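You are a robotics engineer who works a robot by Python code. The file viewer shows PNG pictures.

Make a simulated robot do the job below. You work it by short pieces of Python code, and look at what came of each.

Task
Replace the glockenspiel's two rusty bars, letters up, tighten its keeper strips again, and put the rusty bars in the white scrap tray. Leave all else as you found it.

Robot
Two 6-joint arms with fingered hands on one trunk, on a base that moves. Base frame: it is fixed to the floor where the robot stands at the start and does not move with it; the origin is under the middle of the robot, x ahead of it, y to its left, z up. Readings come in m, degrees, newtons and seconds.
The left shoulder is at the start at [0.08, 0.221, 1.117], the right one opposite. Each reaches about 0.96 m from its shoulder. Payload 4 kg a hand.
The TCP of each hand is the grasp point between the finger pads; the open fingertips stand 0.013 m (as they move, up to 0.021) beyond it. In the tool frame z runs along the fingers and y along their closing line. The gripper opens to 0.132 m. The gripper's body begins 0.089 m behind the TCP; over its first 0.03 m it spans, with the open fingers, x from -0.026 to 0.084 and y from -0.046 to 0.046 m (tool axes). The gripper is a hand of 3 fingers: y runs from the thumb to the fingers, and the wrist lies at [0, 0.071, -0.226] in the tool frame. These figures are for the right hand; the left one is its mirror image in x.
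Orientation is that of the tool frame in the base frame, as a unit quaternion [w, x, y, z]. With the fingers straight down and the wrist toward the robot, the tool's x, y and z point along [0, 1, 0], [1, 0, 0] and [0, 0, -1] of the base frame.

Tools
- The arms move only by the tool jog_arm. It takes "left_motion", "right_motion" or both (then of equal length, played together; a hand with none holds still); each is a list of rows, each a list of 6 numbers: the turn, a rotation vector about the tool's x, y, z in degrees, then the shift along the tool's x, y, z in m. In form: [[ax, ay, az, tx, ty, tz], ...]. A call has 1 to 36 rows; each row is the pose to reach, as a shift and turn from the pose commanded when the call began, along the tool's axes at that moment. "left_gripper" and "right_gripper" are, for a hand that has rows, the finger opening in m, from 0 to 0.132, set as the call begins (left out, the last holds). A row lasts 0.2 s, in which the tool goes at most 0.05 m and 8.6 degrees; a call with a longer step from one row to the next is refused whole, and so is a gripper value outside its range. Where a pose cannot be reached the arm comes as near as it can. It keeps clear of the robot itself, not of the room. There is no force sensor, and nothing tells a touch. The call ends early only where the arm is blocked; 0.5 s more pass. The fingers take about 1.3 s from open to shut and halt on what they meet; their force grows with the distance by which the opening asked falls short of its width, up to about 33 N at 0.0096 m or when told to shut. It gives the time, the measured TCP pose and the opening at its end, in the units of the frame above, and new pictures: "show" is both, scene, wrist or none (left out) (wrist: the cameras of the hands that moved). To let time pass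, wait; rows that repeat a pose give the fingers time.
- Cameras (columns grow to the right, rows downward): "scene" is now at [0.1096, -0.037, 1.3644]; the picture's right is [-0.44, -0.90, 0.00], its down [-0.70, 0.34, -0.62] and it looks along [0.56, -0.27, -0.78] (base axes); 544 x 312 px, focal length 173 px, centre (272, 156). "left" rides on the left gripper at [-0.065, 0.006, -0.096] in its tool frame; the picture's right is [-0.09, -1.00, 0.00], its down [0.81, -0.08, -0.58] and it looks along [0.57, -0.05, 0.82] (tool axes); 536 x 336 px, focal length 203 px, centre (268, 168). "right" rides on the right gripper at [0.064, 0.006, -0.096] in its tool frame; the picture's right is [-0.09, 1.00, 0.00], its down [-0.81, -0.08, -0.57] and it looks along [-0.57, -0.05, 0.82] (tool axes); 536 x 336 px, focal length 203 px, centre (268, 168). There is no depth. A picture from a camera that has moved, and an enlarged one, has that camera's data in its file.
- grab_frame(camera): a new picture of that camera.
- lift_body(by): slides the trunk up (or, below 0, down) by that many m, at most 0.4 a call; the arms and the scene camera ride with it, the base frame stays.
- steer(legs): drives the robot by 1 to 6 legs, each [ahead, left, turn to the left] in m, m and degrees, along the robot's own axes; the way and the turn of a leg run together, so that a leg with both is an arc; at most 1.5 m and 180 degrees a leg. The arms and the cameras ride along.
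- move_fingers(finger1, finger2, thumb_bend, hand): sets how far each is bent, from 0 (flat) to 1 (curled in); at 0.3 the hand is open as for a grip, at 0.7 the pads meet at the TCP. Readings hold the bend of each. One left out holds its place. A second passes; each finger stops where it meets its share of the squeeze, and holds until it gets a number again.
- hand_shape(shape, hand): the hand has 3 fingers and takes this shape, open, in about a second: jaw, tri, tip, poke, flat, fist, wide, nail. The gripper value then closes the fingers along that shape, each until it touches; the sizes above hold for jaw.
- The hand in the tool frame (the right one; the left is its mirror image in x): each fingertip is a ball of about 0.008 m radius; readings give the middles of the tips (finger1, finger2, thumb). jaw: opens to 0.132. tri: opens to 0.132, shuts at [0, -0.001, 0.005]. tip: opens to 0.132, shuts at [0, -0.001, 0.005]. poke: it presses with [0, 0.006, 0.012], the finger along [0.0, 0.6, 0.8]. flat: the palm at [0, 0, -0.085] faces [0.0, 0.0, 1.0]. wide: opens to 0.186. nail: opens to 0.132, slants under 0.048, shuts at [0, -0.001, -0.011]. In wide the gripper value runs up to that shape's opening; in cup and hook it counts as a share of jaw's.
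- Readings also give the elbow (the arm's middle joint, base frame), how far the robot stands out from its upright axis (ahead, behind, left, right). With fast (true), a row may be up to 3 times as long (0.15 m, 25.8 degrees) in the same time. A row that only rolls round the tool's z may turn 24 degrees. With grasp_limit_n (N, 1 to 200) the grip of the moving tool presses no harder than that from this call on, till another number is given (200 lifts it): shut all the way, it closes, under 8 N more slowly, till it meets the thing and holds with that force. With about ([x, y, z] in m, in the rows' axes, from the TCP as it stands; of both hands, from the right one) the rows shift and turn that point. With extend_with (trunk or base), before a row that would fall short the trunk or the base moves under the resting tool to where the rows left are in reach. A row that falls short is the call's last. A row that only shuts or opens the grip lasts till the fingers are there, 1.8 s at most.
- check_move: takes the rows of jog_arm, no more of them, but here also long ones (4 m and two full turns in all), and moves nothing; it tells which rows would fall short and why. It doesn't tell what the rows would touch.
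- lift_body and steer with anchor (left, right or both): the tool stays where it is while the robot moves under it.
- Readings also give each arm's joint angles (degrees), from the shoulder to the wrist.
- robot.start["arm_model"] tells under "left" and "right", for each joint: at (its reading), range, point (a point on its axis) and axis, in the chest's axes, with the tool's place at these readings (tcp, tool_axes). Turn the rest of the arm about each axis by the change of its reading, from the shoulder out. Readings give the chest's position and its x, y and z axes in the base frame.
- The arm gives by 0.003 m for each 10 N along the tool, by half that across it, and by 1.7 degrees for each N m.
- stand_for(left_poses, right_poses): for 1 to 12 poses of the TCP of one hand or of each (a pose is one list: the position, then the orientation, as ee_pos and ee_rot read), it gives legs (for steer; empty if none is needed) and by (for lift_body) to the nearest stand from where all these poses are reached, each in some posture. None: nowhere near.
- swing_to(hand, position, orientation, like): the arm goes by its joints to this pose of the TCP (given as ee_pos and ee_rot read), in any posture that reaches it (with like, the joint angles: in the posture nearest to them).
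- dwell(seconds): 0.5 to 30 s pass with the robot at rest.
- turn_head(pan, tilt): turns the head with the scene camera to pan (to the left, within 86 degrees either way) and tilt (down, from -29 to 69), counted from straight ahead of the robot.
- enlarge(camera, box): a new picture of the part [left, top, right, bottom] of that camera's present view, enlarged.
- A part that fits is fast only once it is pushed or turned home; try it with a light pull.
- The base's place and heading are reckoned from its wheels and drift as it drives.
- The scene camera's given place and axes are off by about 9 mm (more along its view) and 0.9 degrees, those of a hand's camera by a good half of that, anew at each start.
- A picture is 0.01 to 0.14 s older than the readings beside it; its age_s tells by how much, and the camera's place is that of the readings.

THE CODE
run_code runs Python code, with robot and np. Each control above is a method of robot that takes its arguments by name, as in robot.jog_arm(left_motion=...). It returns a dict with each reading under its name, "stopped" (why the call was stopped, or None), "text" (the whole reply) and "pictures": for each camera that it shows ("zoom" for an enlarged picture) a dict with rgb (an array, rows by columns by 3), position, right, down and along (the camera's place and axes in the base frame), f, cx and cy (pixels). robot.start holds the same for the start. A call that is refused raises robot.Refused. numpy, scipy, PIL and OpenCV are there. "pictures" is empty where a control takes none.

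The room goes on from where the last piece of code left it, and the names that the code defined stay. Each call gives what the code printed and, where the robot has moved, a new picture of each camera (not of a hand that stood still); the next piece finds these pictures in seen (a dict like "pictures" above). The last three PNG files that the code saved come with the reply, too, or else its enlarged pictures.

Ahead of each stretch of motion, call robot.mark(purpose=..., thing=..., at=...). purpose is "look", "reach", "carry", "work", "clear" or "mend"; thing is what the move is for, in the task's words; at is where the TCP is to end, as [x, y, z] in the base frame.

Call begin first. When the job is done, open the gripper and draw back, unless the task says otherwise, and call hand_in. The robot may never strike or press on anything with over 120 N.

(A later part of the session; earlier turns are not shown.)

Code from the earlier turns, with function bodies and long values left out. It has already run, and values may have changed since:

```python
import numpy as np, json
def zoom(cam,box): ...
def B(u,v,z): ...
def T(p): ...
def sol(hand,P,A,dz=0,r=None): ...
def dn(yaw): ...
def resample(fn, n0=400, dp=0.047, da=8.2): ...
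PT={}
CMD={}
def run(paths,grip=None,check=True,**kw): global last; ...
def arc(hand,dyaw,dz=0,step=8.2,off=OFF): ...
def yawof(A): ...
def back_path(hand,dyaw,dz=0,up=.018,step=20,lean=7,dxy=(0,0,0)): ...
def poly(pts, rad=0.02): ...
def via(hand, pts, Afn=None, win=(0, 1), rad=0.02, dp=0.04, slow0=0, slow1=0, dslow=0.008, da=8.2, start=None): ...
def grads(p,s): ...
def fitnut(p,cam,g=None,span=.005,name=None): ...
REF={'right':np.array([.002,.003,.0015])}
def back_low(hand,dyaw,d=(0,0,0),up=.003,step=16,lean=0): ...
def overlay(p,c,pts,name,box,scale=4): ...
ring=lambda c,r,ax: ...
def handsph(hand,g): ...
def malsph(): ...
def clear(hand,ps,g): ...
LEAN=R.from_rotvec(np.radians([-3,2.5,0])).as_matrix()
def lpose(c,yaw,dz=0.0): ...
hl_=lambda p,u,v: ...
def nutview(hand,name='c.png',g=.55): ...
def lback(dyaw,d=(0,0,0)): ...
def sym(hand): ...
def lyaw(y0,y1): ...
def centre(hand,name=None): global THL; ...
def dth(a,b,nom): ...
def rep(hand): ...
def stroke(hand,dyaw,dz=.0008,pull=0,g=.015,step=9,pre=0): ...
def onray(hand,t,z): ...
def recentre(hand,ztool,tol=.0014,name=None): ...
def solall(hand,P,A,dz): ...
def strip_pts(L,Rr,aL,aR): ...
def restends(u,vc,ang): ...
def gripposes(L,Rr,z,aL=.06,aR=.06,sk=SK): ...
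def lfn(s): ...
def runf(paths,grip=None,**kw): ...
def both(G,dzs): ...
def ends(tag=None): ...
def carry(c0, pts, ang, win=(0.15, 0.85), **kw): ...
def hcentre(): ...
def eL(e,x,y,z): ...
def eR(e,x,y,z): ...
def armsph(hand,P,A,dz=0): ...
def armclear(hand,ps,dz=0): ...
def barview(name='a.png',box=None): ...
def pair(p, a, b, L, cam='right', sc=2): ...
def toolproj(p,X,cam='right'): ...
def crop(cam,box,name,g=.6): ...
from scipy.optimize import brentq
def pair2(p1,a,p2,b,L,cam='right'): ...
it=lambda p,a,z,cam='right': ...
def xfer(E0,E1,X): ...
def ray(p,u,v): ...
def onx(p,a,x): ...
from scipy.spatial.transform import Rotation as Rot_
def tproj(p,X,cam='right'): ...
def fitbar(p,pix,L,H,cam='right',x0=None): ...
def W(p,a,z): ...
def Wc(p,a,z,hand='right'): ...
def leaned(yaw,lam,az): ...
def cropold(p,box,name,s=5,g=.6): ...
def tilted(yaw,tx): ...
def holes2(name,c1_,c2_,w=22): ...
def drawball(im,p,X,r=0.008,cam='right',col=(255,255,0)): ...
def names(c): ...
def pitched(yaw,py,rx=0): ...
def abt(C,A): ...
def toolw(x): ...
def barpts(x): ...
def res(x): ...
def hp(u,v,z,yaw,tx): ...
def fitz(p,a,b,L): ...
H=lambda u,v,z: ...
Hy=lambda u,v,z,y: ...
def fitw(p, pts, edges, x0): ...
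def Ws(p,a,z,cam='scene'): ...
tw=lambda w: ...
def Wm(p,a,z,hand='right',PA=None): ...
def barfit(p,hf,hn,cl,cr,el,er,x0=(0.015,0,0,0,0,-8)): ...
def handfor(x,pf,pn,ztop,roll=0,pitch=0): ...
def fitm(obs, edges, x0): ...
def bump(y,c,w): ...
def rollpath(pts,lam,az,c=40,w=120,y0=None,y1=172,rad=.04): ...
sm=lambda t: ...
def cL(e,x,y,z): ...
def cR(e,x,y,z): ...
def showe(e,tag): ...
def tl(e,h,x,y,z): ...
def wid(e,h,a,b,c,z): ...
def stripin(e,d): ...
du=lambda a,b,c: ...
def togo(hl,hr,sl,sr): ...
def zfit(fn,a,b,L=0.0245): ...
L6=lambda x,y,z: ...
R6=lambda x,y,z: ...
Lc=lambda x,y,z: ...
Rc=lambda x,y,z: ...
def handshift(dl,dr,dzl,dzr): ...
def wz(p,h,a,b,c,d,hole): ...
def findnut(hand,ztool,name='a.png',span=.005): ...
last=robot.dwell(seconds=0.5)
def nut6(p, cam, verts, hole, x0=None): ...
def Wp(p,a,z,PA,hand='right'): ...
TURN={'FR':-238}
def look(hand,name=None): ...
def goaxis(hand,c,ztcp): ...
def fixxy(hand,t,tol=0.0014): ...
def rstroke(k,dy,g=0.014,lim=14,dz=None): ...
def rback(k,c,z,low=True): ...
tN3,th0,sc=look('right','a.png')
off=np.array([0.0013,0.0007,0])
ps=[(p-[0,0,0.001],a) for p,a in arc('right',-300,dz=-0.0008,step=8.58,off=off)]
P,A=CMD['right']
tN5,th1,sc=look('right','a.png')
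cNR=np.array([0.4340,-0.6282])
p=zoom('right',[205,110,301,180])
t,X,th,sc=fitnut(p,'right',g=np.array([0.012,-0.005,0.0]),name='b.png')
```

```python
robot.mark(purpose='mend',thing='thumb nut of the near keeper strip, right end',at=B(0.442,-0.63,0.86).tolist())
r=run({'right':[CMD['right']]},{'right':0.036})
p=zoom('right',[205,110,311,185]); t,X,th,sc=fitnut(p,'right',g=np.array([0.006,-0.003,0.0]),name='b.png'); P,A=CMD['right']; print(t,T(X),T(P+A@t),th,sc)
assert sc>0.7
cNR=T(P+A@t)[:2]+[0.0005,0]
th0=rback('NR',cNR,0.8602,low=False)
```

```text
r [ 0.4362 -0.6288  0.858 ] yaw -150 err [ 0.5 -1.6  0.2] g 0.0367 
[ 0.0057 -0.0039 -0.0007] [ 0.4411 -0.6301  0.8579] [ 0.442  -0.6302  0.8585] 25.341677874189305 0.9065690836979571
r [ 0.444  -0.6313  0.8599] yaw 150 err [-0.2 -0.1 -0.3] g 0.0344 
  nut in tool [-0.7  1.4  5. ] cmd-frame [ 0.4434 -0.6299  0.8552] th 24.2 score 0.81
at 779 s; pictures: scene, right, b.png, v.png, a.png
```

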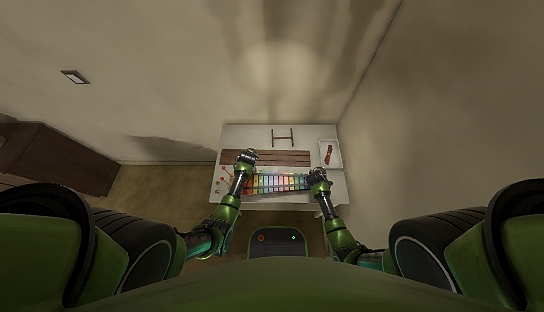

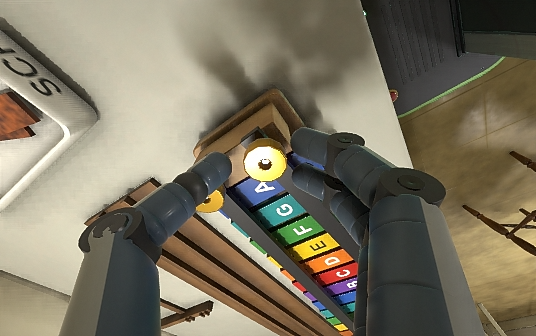

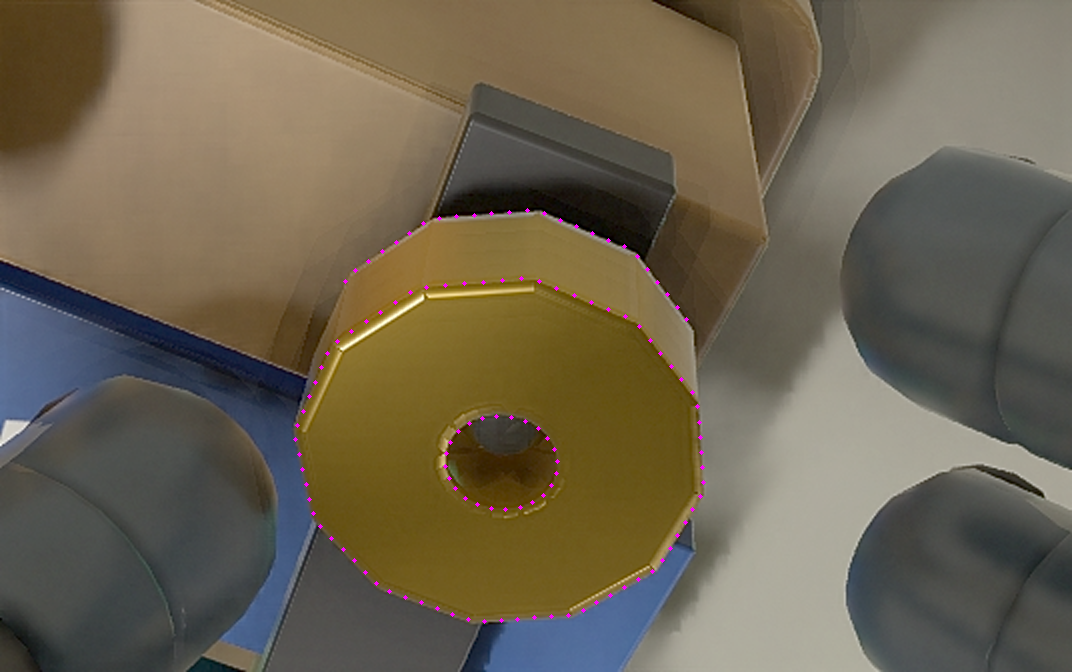

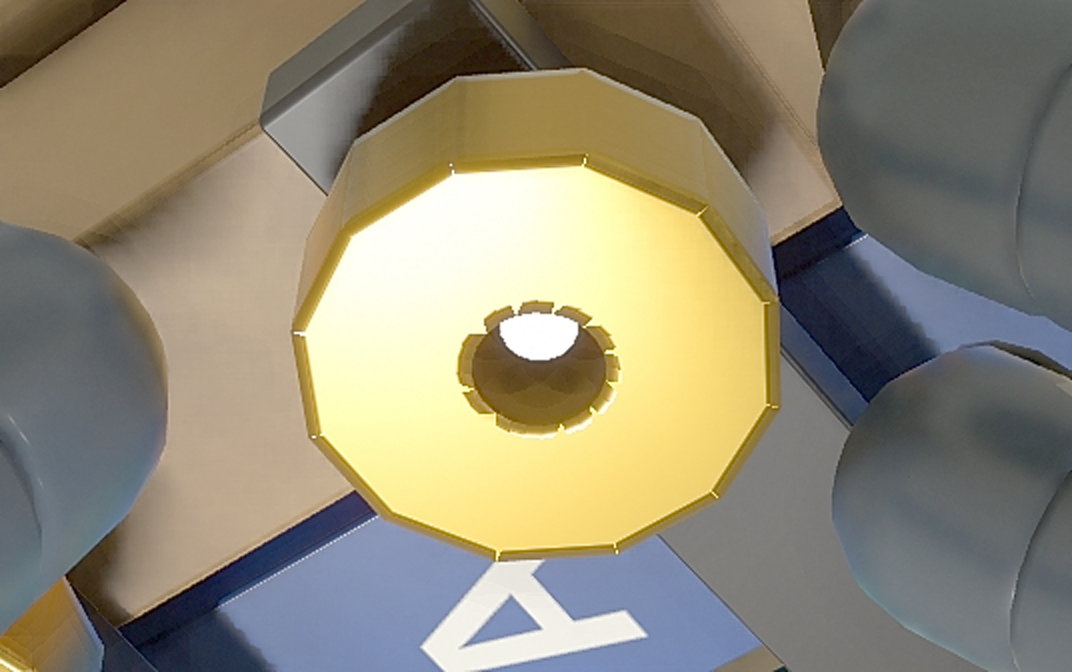

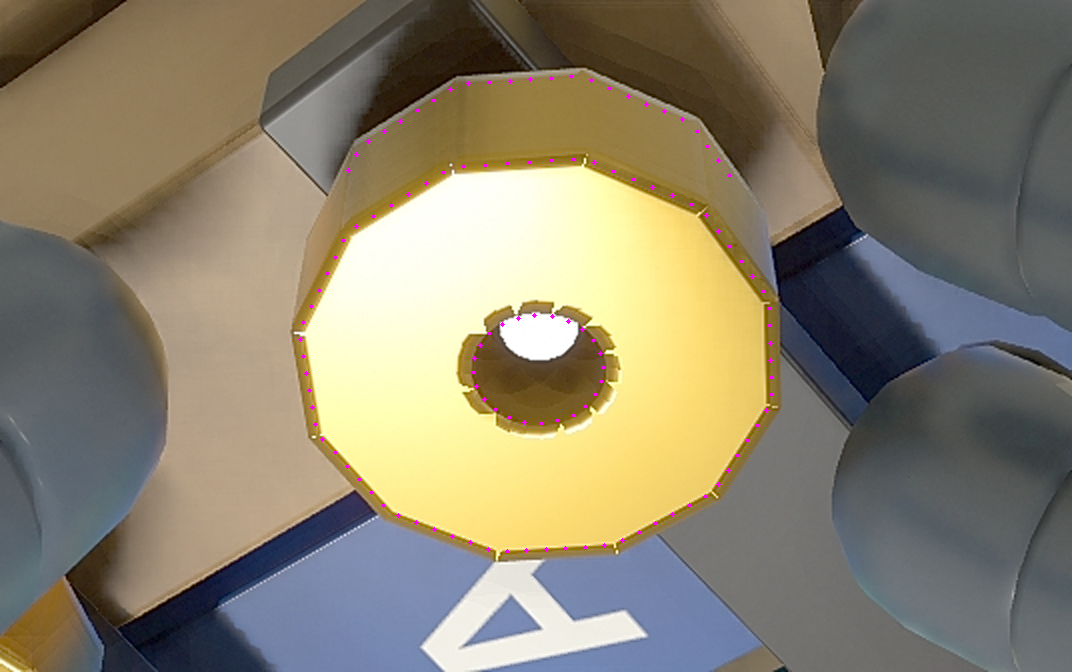

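```python
robot.mark(purpose='work',thing='thumb nut of the near keeper strip, right end',at=CMD['right'][0].tolist())
rstroke('NR',-300,dz=-0.0005)
t,th1,sc=look('right'); print('  turned',dth(th0,th1,-294),TURN)
pz=crop('right',[250,150,278,174],'b.png',.35)
assert sc>0.5 and np.linalg.norm(t[:2]-REF['right'][:2])<0.004
def rback(k,c,z,low=True,zt=0.002):
    d=goaxis('right',c,z); dy=150-yawof(CMD['right'][1])
    ps=back_low('right',dy,d,up=.002,step=18) if low else back_path('right',dy,dz=d[2],dxy=np.r_[d[:2],0])
    runf({'right':ps},{'right':0.034})
    t,th0,sc=look('right','a.png'); assert sc>0.7
    t=onray('right',t,zt); print('  on ray',t); fixxy('right',t); return th0
th0=rback('NR',cNR+[0.0003,0],0.8594,low=False)
```

```text
r [ 0.442  -0.6301  0.861 ] yaw -150 err [-2.2 -0.9  1.3] g 0.0174 
  tips [[0.0122, 0.0158, 0.0049], [-0.0122, 0.0156, 0.003], [-0.0002, -0.0156, 0.0028]]
  nut in tool [0.9 1.4 1.5] cmd-frame [ 0.4434 -0.6307  0.8582] th 23.6 score 0.66
  turned -300.65288741487734 {'FR': -1558, 'NR': -1200}
r [ 0.4438 -0.6324  0.859 ] yaw 150 err [-0.7 -1.2 -0.4] g 0.0357 
  nut in tool [1.2 2.9 1.3] cmd-frame [ 0.4414 -0.6308  0.8581] th 22.3 score 0.91
  on ray [0.0007 0.0028 0.002 ]
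at 793 s; pictures: scene, b.png, v.png, a.png
```

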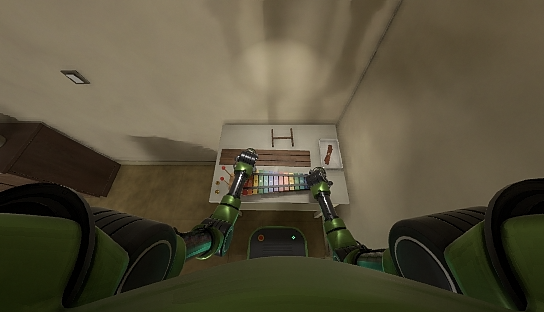

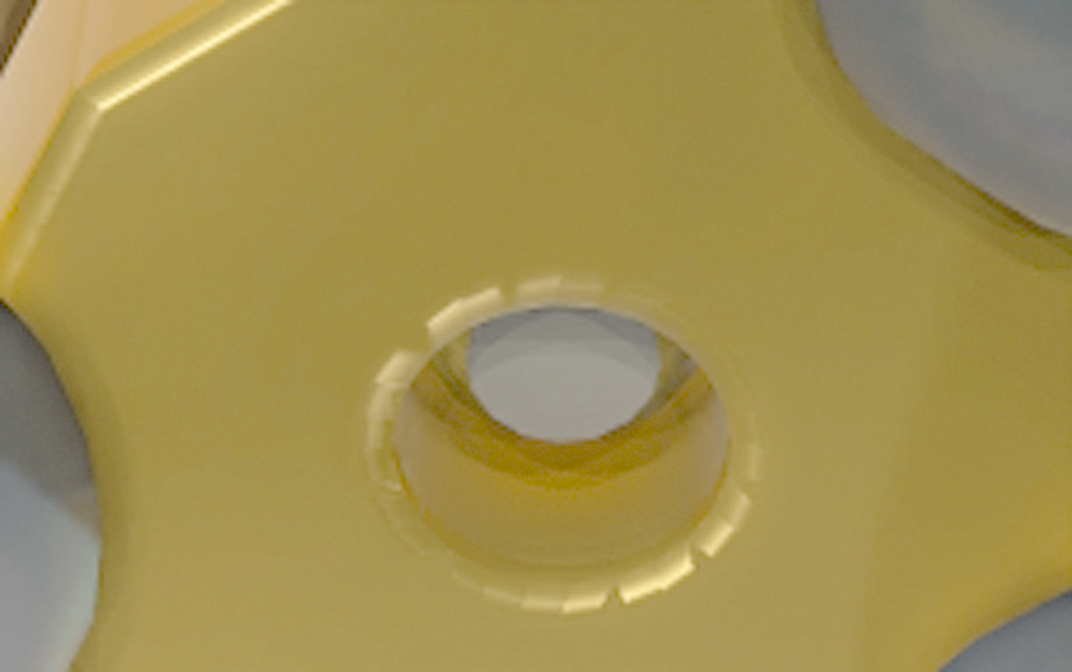

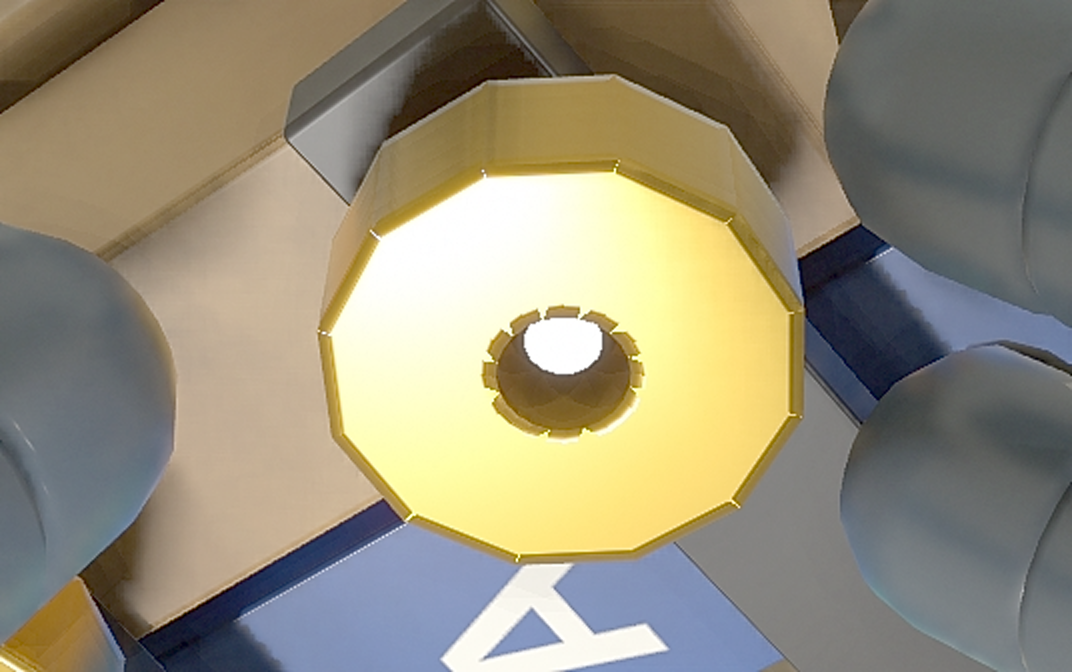

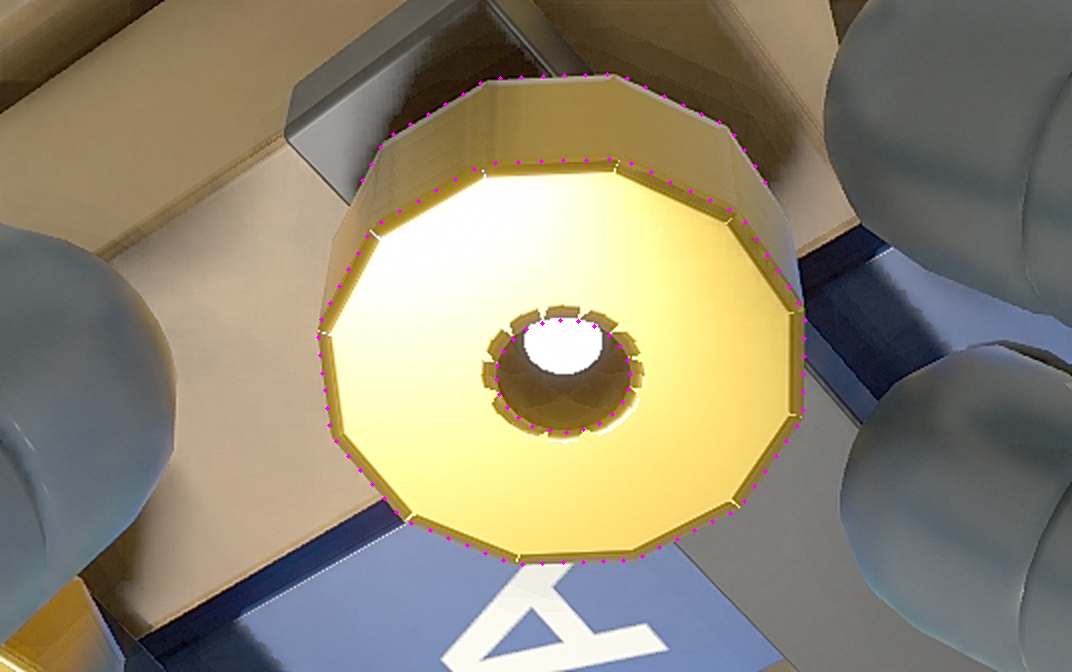

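```python
P,A=CMD['right']; d=A@np.array([0.0004,0.0009,0]); d[2]=0.0009
run({'right':[(P+d,A)]})
rstroke('NR',-72,g=0.012,lim=24,dz=0)
t,thp,sc=look('right'); print('  turned',dth(th0,thp,-68))
def tighten(hand,k,thp,n,step=20,x0=None):
    for i in range(n):
        run({hand:arc(hand,-step,0,8.5)}); TURN[k]-=step
        t,th1,sc=look(hand,'a.png'); moved=dth(thp,th1,-step/2); thp=th1
        print('  nut turned %.1f'%moved,'sym %.4f'%sym(hand),TURN[k])
        if moved>-step*0.45 or sc<0.5 or np.linalg.norm((onray(hand,t,0.001)-REF[hand])[:2])>0.0035: break
    return thp
thp=tighten('right','NR',thp,9)
```

```text
r [ 0.4436 -0.632   0.8596] yaw 150 err [ 0.  -0.9 -0.7] g 0.0357 
r [ 0.439  -0.6326  0.8573] yaw 78 err [-2.4 -0.6 -3. ] g 0.02 
  tips [[0.0121, 0.0143, 0.0039], [-0.0124, 0.016, 0.004], [-0.0002, -0.016, 0.0023]]
  nut in tool [-0.5  1.8  1.8] cmd-frame [ 0.4423 -0.6304  0.8585] th 11.3 score 0.69
  turned -71.03950467173978
r [ 0.4396 -0.631   0.8598] yaw 58 err [-1.2  0.8 -0.5] g 0.02 
  nut in tool [-0.5  1.9  1.9] cmd-frame [ 0.4422 -0.6305  0.8584] th 23.3 score 0.67
  nut turned -17.9 sym -0.0017 -1292
r [ 0.4387 -0.6303  0.8594] yaw 39 err [-1.5  1.1 -0.9] g 0.0195 
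  nut in tool [-1.3  1.3  2.4] cmd-frame [ 0.4421 -0.6316  0.8579] th 10.8 score 0.66
  nut turned -12.6 sym -0.0024 -1312
r [ 0.4382 -0.6305  0.8589] yaw 18 err [-1.7  0.3 -1.4] g 0.0193 
  nut in tool [-0.8  1.4  2. ] cmd-frame [ 0.4415 -0.6311  0.8583] th 26.8 score 0.67
  nut turned -13.9 sym -0.0040 -1332
r [ 0.4398 -0.6292  0.8602] yaw -2 err [ 0.   0.8 -0.1] g 0.0192 
  nut in tool [-1.1  1.9  2.8] cmd-frame [ 0.4417 -0.6312  0.8575] th 16.8 score 0.61
  nut turned -10.0 sym -0.0036 -1352
r [ 0.4392 -0.6287  0.8592] yaw -21 err [-0.8  0.6 -1.1] g 0.0192 
  nut in tool [-1.4  2.1  2.8] cmd-frame [ 0.4414 -0.6315  0.8575] th 4.5 score 0.60
  nut turned -12.3 sym -0.0046 -1372
r [ 0.4425 -0.6265  0.8607] yaw -42 err [2.2 2.3 0.4] g 0.0181 
  nut in tool [-3.9  1.9  3.7] cmd-frame [ 0.4392 -0.6329  0.8566] th 4.5 score 0.53
  nut turned 0.0 sym -0.0102 -1392
at 804 s; pictures: scene, right, v.png, a.png
```

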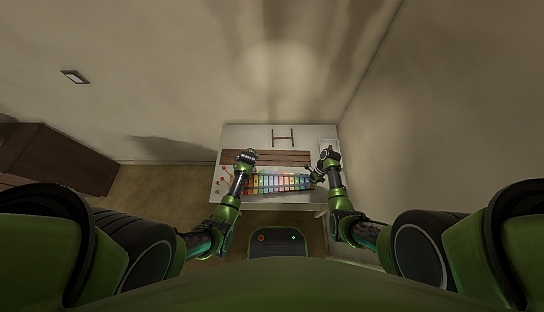

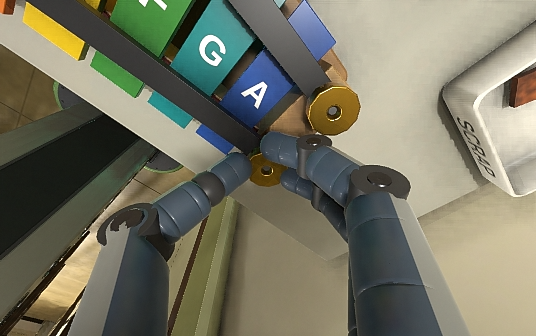

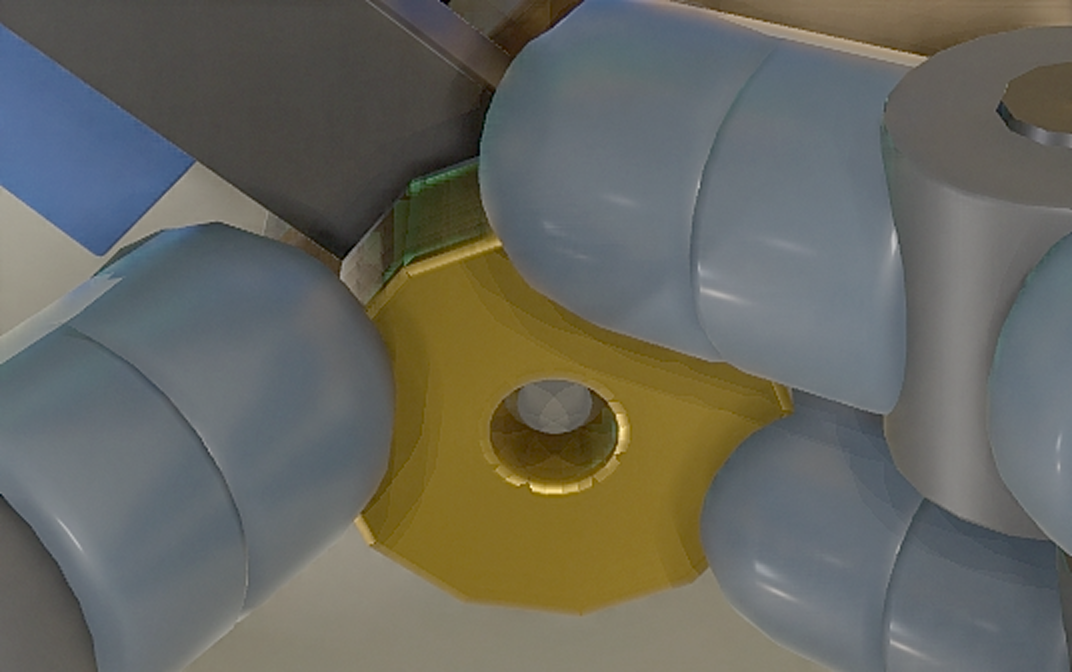

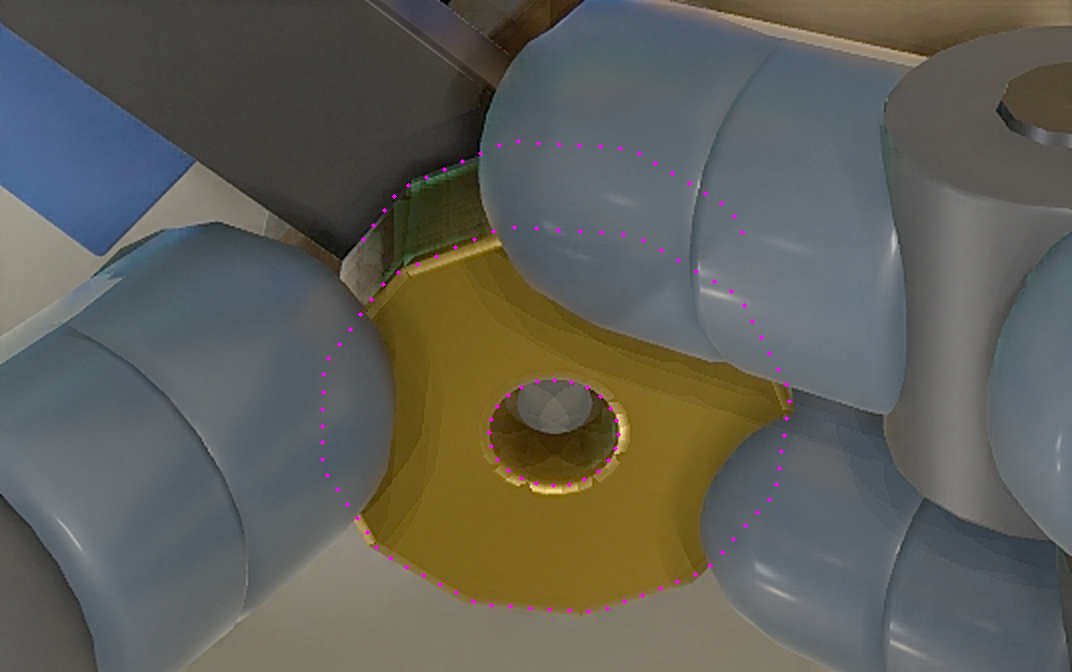

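```python
PL0,AL0=CMD['left']; yl0=yawof(AL0); print(T(PL0),yl0)
pS4=crop('scene',[205,170,245,200],'a.png')
def lpath(start,pts,yaws,lean0=1,rad=.03,dp=.04,da=16,slow1=True):
    # pts (T coords) with a yaw for each; LEAN is blended in over the first leg
    P0,A0=start; Ps=[P0]+[B(*p) for p in pts]; fn,L=poly(Ps,rad)
    cum=np.r_[0,np.cumsum([np.linalg.norm(b-a) for a,b in zip(Ps[:-1],Ps[1:])])]; cum/=cum[-1]
    ys=[yawof(A0)]+list(yaws); rv=Rot_.from_matrix(LEAN).as_rotvec(); rv0=Rot_.from_matrix(dn(ys[0]).T@A0).as_rotvec()
    def g(s):
        k=min(1,s/cum[1]); return fn(s),dn(np.interp(s,cum,ys))@Rot_.from_rotvec(rv0*(1-k)+rv*k).as_matrix()
    return resample(g,n0=1500,dp=dp,da=da)
cNL=np.array([0.4135,-0.0525]); Ph,Ah=lpose(B(cNL[0],cNL[1],0.812),135)
psl=lpath(CMD['left'],[(0.575,-0.235,0.89),(0.595,-0.12,0.89),(0.545,-0.045,0.89),tuple(T(Ph)[:2])+(0.87,),tuple(T(Ph))],[50,85,125,135,135])
print(len(psl)); print(np.round(clear('left',psl,.034),3)); print(np.round(armclear('left',psl),3))
print([[round(x) for x in sol('left',*q)[0][[3,5,6]]] if sol('left',*q) else None for q in psl])
P0,A0=CMD['right']; y0=yawof(A0)
psr=via('right',[P0+[0,0,0.03],P0+du(-0.02,-0.06,0.10)],lambda s:dn(y0+(-130-y0)*s),win=(.15,1),rad=.02,slow0=.006,dslow=.01)
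print(len(psr),[round(sol('right',*q)[0][5]) if sol('right',*q) else None for q in psr])
```

```text
[ 0.5404 -0.2798  0.8917] -176.9097348890941
25
[0.046 0.05  0.061 0.075 0.083 0.074 0.068 0.067 0.071 0.077 0.08  0.074 0.071 0.071 0.067 0.048 0.04  0.04  0.038 0.043 0.044 0.035 0.035 0.033 0.035]
[0.126 0.134 0.142 0.147 0.152 0.153 0.151 0.149 0.145 0.14  0.133 0.126 0.117 0.108 0.099 0.092 0.093 0.098 0.101 0.107 0.104 0.097 0.096 0.086 0.071]
[[77, -49, -134], [75, -57, -116], [71, -67, -101], [67, -75, -88], [63, -84, -76], [58, -91, -64], [53, -97, -51], [48, -101, -39], [43, -104, -26], [40, -106, -13], [37, -106, 0], [37, -105, 13], [38, -103, 26], [41, -100, 39], [43, -96, 49], [42, -93, 55], [41, -89, 60], [43, -85, 68], [51, -82, 78], [59, -77, 88], [66, -76, 92], [73, -76, 93], [78, -76, 93], [77, -73, 90], [67, -67, 85]]
13 [-108, -109, -108, -107, -104, -102, -99, -97, -93, -90, -87, -83, -79]
at 804 s; pictures: a.png
```

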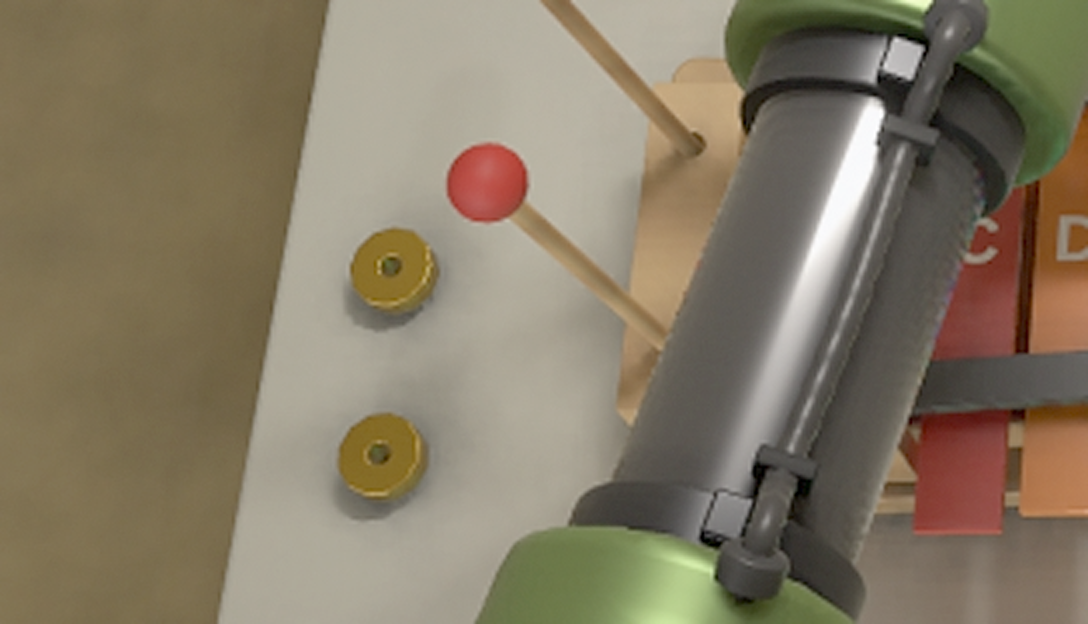

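```python
print('NL',Ws(pS4,(379,454),0.7945),'FL',Ws(pS4,(391,267),0.7945),'mallet',Ws(pS4,(487,182),0.992),PT['mal1'],T(PT['mal1']),T(PT['mal2']))
cFL=np.array([0.4735,-0.0475]); Ph,Ah=lpose(B(cFL[0],cFL[1],0.812),135)
psl=lpath(CMD['left'],[(0.575,-0.235,0.89),(0.595,-0.12,0.89),(0.545,-0.045,0.885),tuple(T(Ph)[:2])+(0.86,),tuple(T(Ph)+[0,0,0.008])],[50,85,125,135,135],dp=.035,da=15)+[(Ph,Ah)]
print(len(psl),clear('left',psl,.034).min(),armclear('left',psl).min())
robot.mark(purpose='clear',thing='thumb nut of the near keeper strip, right end',at=psr[-1][0].tolist())
r=run({'right':[CMD['right']]},{'right':0.027})
t,thNR,sc=look('right','b.png')
robot.mark(purpose='reach',thing='thumb nut of the far keeper strip, left end',at=(Ph-[0,0,0.017]).tolist())
r=runf({'right':psr,'left':psl},{'left':0.034},grasp_limit_n=8)
t2,t,th,sc=findnut('left',0.018)
```

```text
NL [ 0.4163 -0.0498  0.7945] FL [ 0.4739 -0.0455  0.7945] mallet [ 0.4292 -0.1351  0.992 ] [ 0.5127 -0.0492  0.9917] [ 0.4963 -0.1375  0.9917] [ 0.4308 -0.1363  0.9961]
26 0.038261787170467146 0.06112030930181585
r [ 0.4421 -0.6272  0.8615] yaw -42 err [1.8 1.6 1.2] g 0.0246 
  nut in tool [-2.3  1.2  3.7] cmd-frame [ 0.4397 -0.6313  0.8566] th 0.7 score 0.72
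refused: row 1 steps farther than a row can; nothing moved
r [ 0.4198 -0.6899  0.9587] yaw -130 err [-0.5 -1.1 -1.6] g 0.027 
l [ 0.4772 -0.0489  0.8131] yaw 135 err [2.2 0.  1.2] g 0.032 
nut in tool [0.0014 0.0058 0.0201] on ray [0.0003 0.0058 0.018 ] th 12.4 score 0.85
at 812 s; pictures: scene, right, left, v.png, b.png, a.png
```

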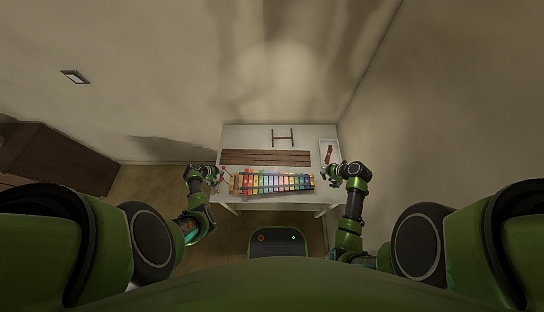

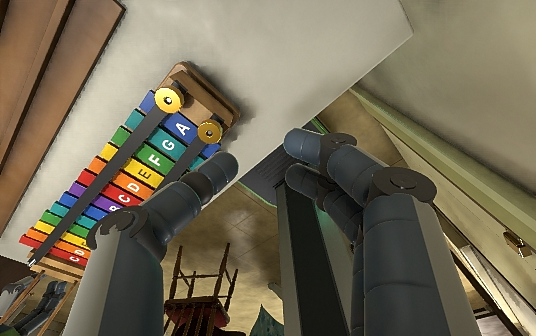

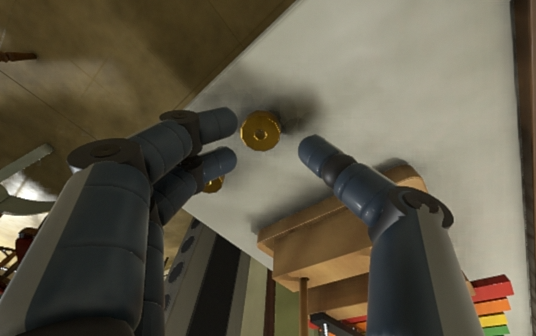

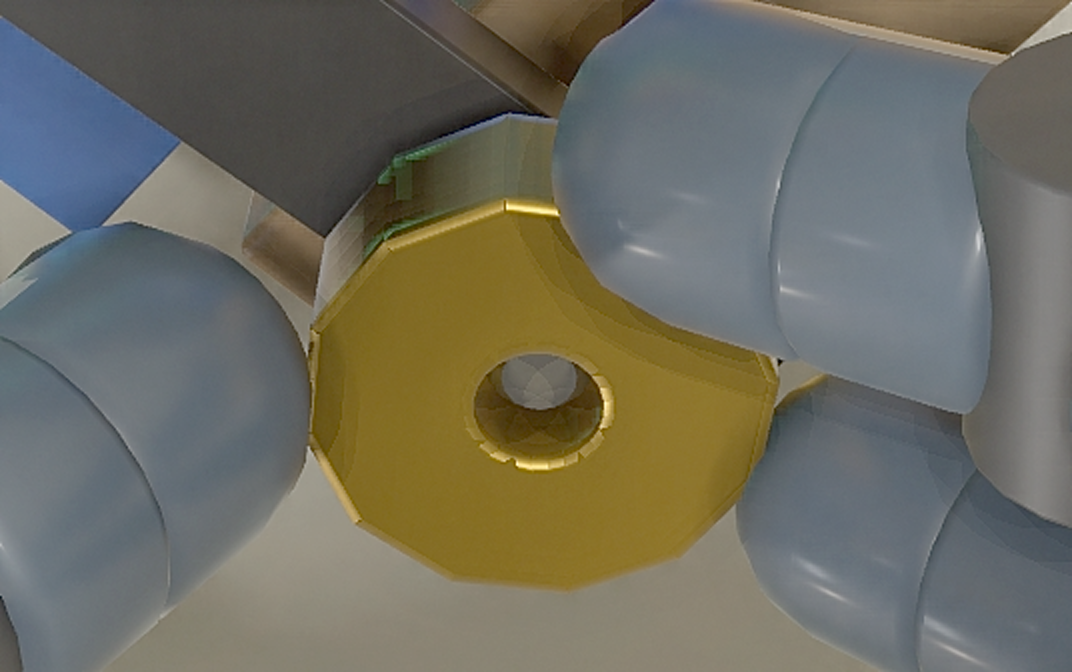

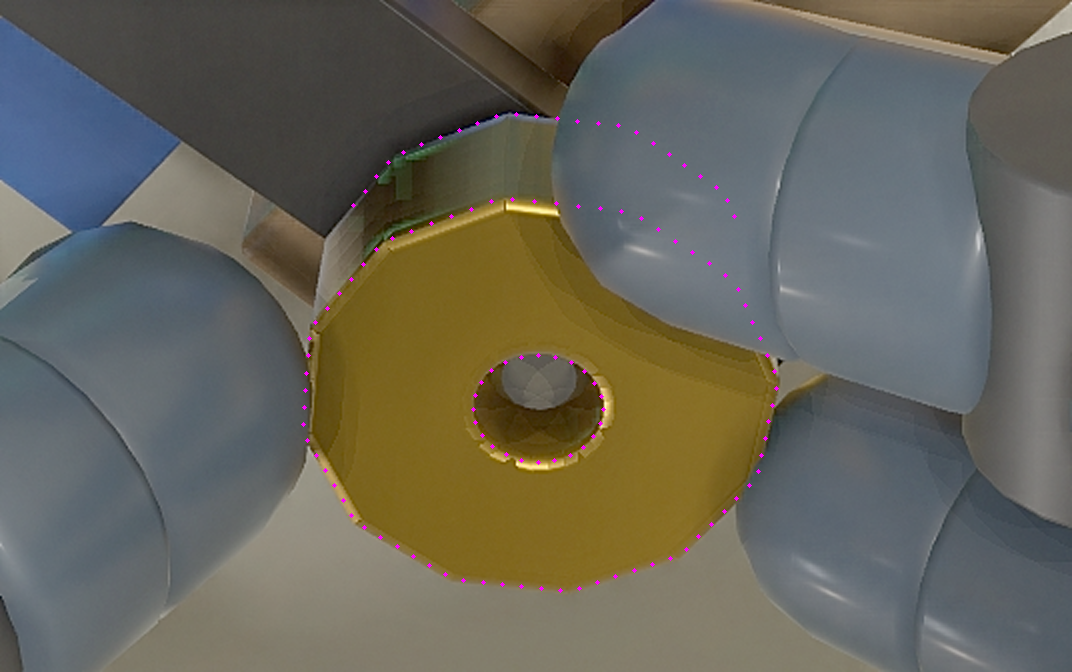

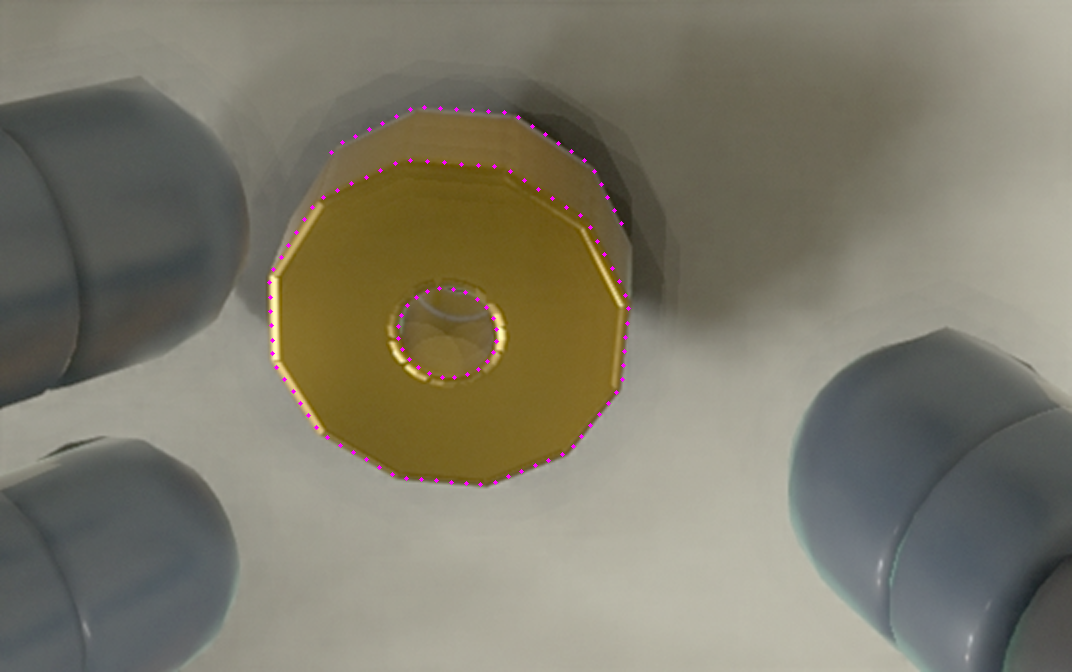

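```python
def lpick(t,zt):
    P,A=CMD['left']; tt_=onray('left',t,zt); d=A@(tt_-np.r_[REF['left'][:2],0.0015]); dxy=np.r_[d[:2],0]
    run({'left':[(P+dxy+[0,0,-0.005],A),(P+d+[0,0,0.003],A),(P+d,A)]})
    run({'left':[CMD['left']]*3},{'left':0.014},grasp_limit_n=7)
    print(last['left_fingertips'])
    return look('left','a.png')
tN,th,sc=lpick(t,0.019)
```

```text
l [ 0.4734 -0.0463  0.7961] yaw 135 err [2.1 0.5 1.5] g 0.0325 
l [ 0.4738 -0.0454  0.7951] yaw 135 err [2.6 1.4 0.5] g 0.0194 
[[-0.0115, 0.0144, 0.0035], [0.0127, 0.0151, 0.0051], [0.0, -0.0173, 0.0028]]
  nut in tool [0.6 2.4 2.1] cmd-frame [ 0.469  -0.0455  0.7927] th 9.4 score 0.70
at 814 s; pictures: scene, left, v.png, a.png
```

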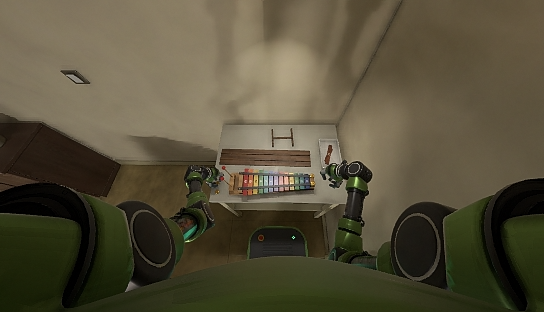

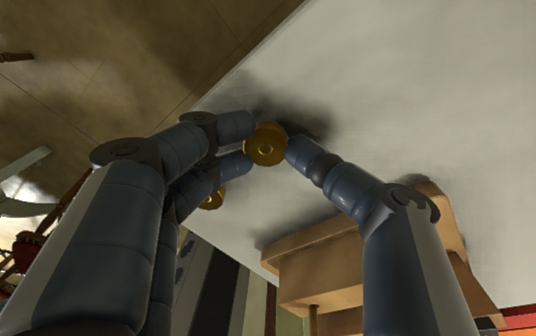

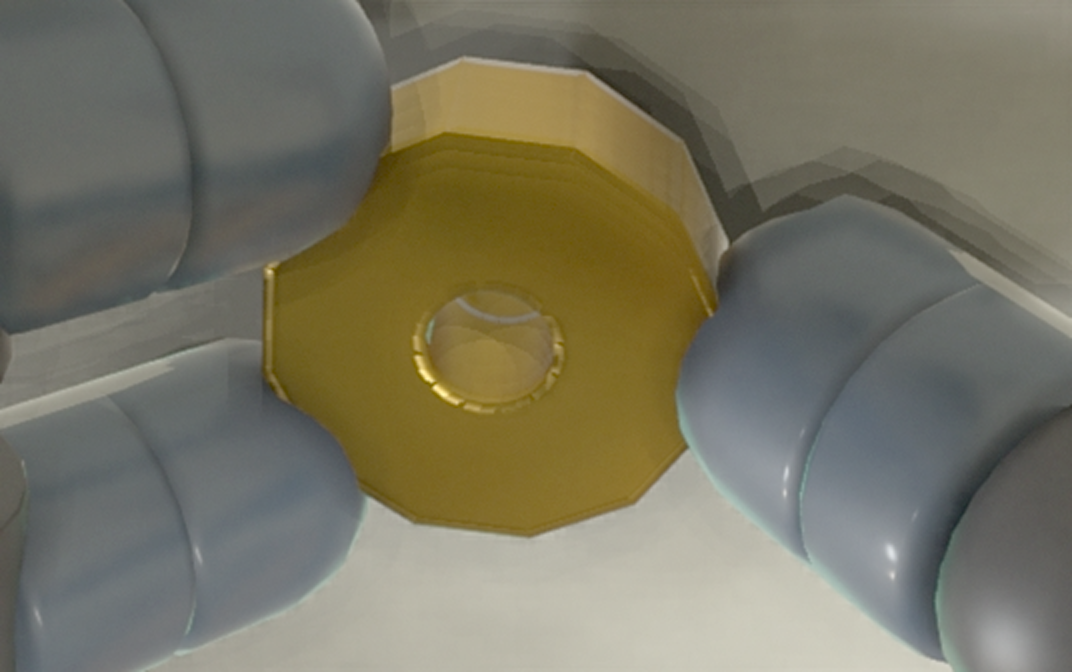

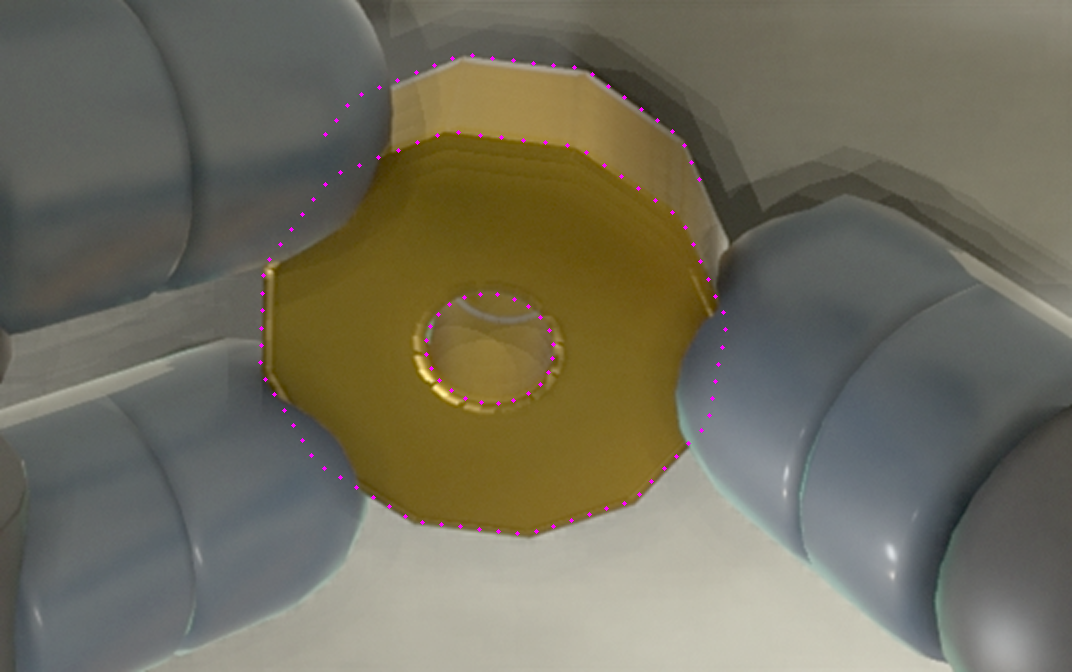

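```python
def lposeN(c,yaw,ztop,tN):
    A=dn(yaw)@LEAN; return B(c[0],c[1],ztop)-A@tN,A
sFL=np.array([0.5140,-0.2010]); Pt,At=lposeN(sFL,72,0.897,tN)
P0,A0=CMD['left']; t0=T(P0)
ps=[(P0+[0,0,0.004],A0),(P0+[0,0,0.012],A0)]
ps+=lpath(ps[-1],[(t0[0],t0[1],0.86),(0.545,-0.045,0.89),(0.595,-0.12,0.898),(0.57,-0.205,0.899),tuple(T(Pt))],[135,125,90,72,72],dp=.032,da=8.2,rad=.025)
print(len(ps),np.round(clear('left',ps,.02),3),armclear('left',ps).min(),min(sol('left',*q)[0][5] for q in ps))
robot.mark(purpose='carry',thing='thumb nut of the far keeper strip, left end',at=(Pt-[0,0,0.036]).tolist())
if clear('left',ps,.02).min()>0.006:
    r=run({'left':ps})
    tN2,th,sc=look('left','a.png')
    pH=crop('left',[228,80,308,140],'b.png')
```

```text
15 [0.042 0.042 0.042 0.042 0.044 0.046 0.044 0.04  0.039 0.042 0.042 0.04  0.047 0.04  0.015] 0.0589137479638492 -97.30548303006064
l [ 0.5153 -0.2042  0.8996] yaw 72 err [ 1.4 -0.6  0.6] g 0.0186 
  nut in tool [0.9 1.8 2.8] cmd-frame [ 0.5135 -0.2014  0.8963] th 6.6 score 0.71
at 818 s; pictures: scene, left, v.png, a.png, b.png
```

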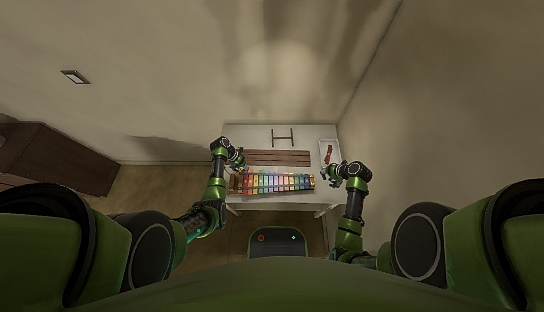

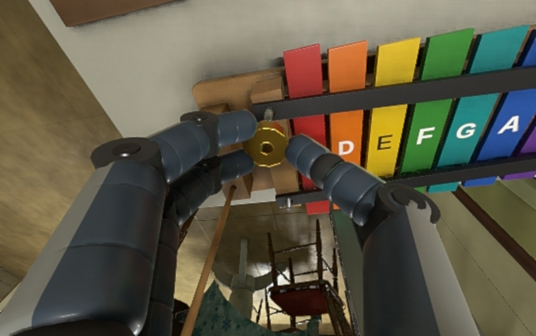

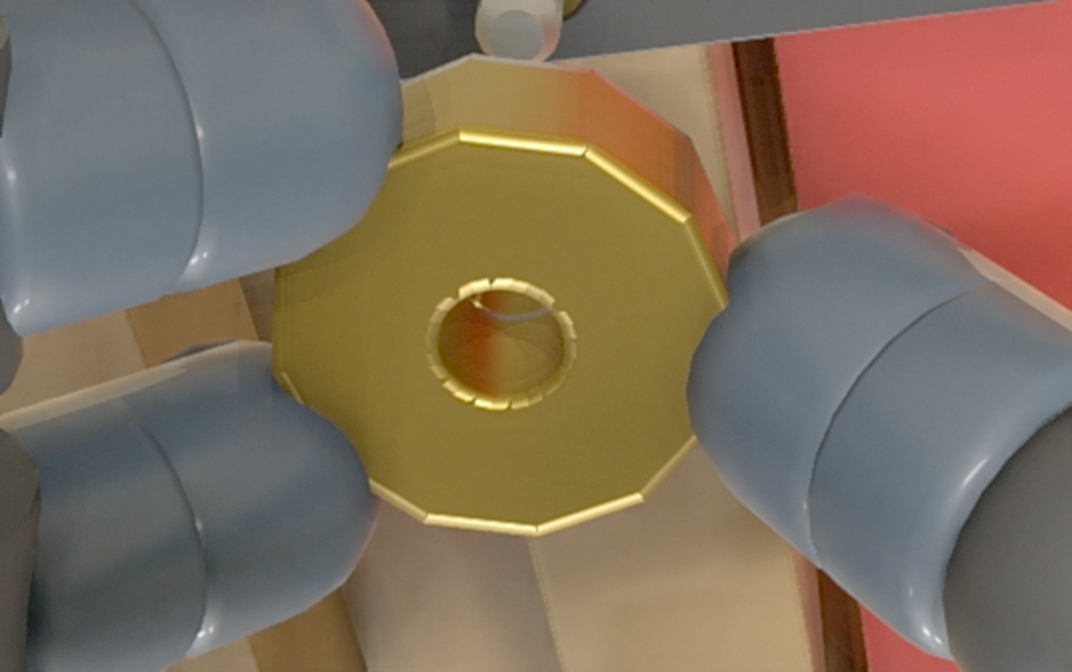

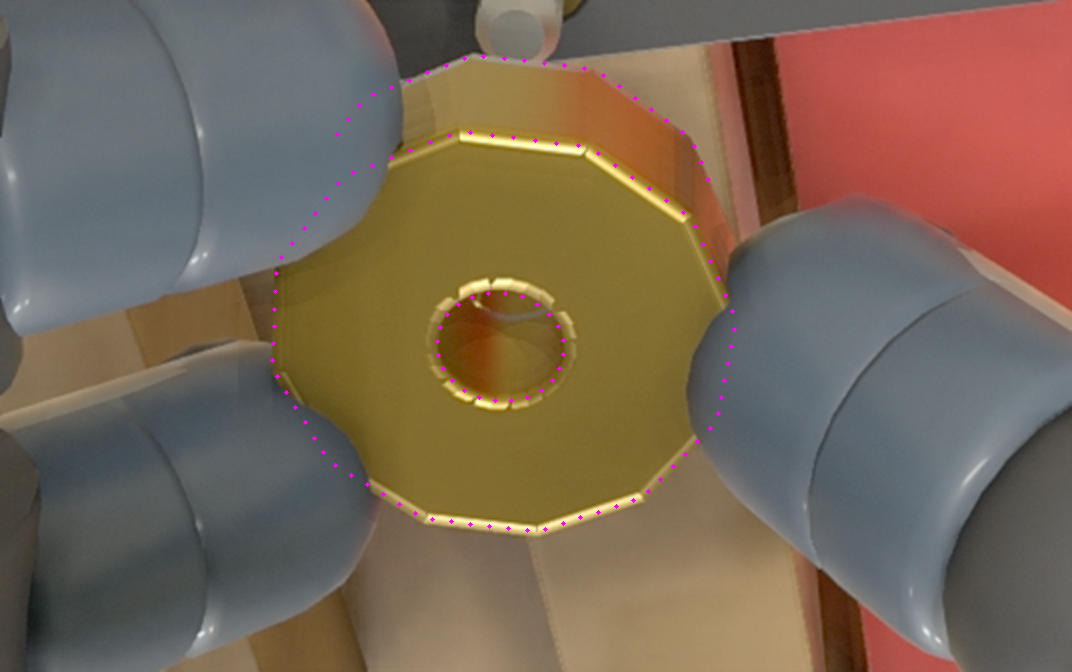

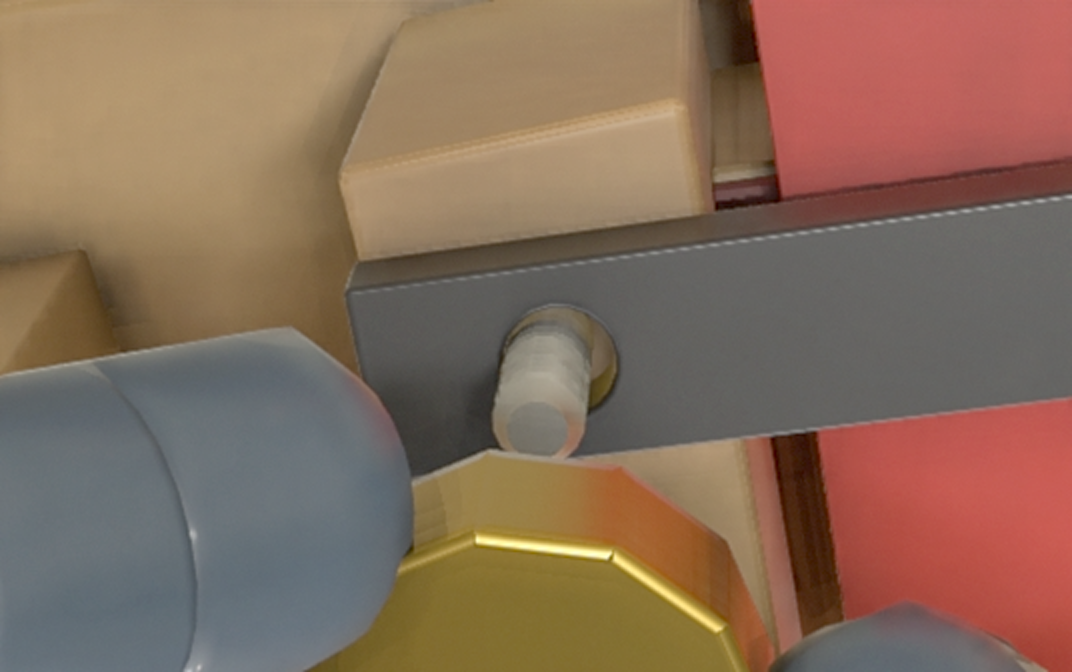

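```python
WL=lambda p,a,z:Wc(p,a,z,'left')
def stripz(p,a,b,c,d):
    def w(z):
        A_,B_,C_,D_=[WL(p,q,z) for q in (a,b,c,d)]; n=np.linalg.norm(B_-A_)
        return (np.linalg.norm(np.cross(B_-A_,C_-A_))+np.linalg.norm(np.cross(B_-A_,D_-A_)))/2/n
    return brentq(lambda z:w(z)-0.014,0.82,0.87)
zs=stripz(pH,(347,290),(1072,192),(575,457),(1072,398)); print(zs)
for z in (zs,0.842):
    print(z,'stud',WL(pH,(538,429),z+0.011),'hole',WL(pH,(560,360),z),'corner',WL(pH,(346,291),z))
P,A=CMD['left']; print('nut',T(P+A@onray('left',tN2,0.0022)))
```

```text
0.8410852450782161
0.8410852450782161 stud [ 0.5121 -0.1994  0.8521] hole [ 0.5121 -0.2003  0.8411] corner [ 0.5197 -0.1871  0.8411]
0.842 stud [ 0.5125 -0.1995  0.853 ] hole [ 0.5124 -0.2004  0.842 ] corner [ 0.52   -0.1873  0.842 ]
nut [ 0.5139 -0.2015  0.8969]
at 818 s; pictures: none, as the robot has not moved
```

```python
P,A=CMD['left']; P1=P+du(-0.0016,0.002,0)
ps=[(P1+[0,0,-z],A) for z in (0.012,0.021,0.0265)]
print(clear('left',ps,.02))
r=run({'left':ps})
tN3,th,sc=look('left')
pH=crop('left',[228,85,308,145],'b.png')
```

```text
[0.0123 0.0122 0.0122]
l [ 0.5137 -0.2024  0.8726] yaw 72 err [ 1.4 -0.8  0.1] g 0.0186 
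  nut in tool [0.6 1.8 2.3] cmd-frame [ 0.5122 -0.1996  0.8702] th 6.7 score 0.73
at 819 s; pictures: scene, left, v.png, b.png
```

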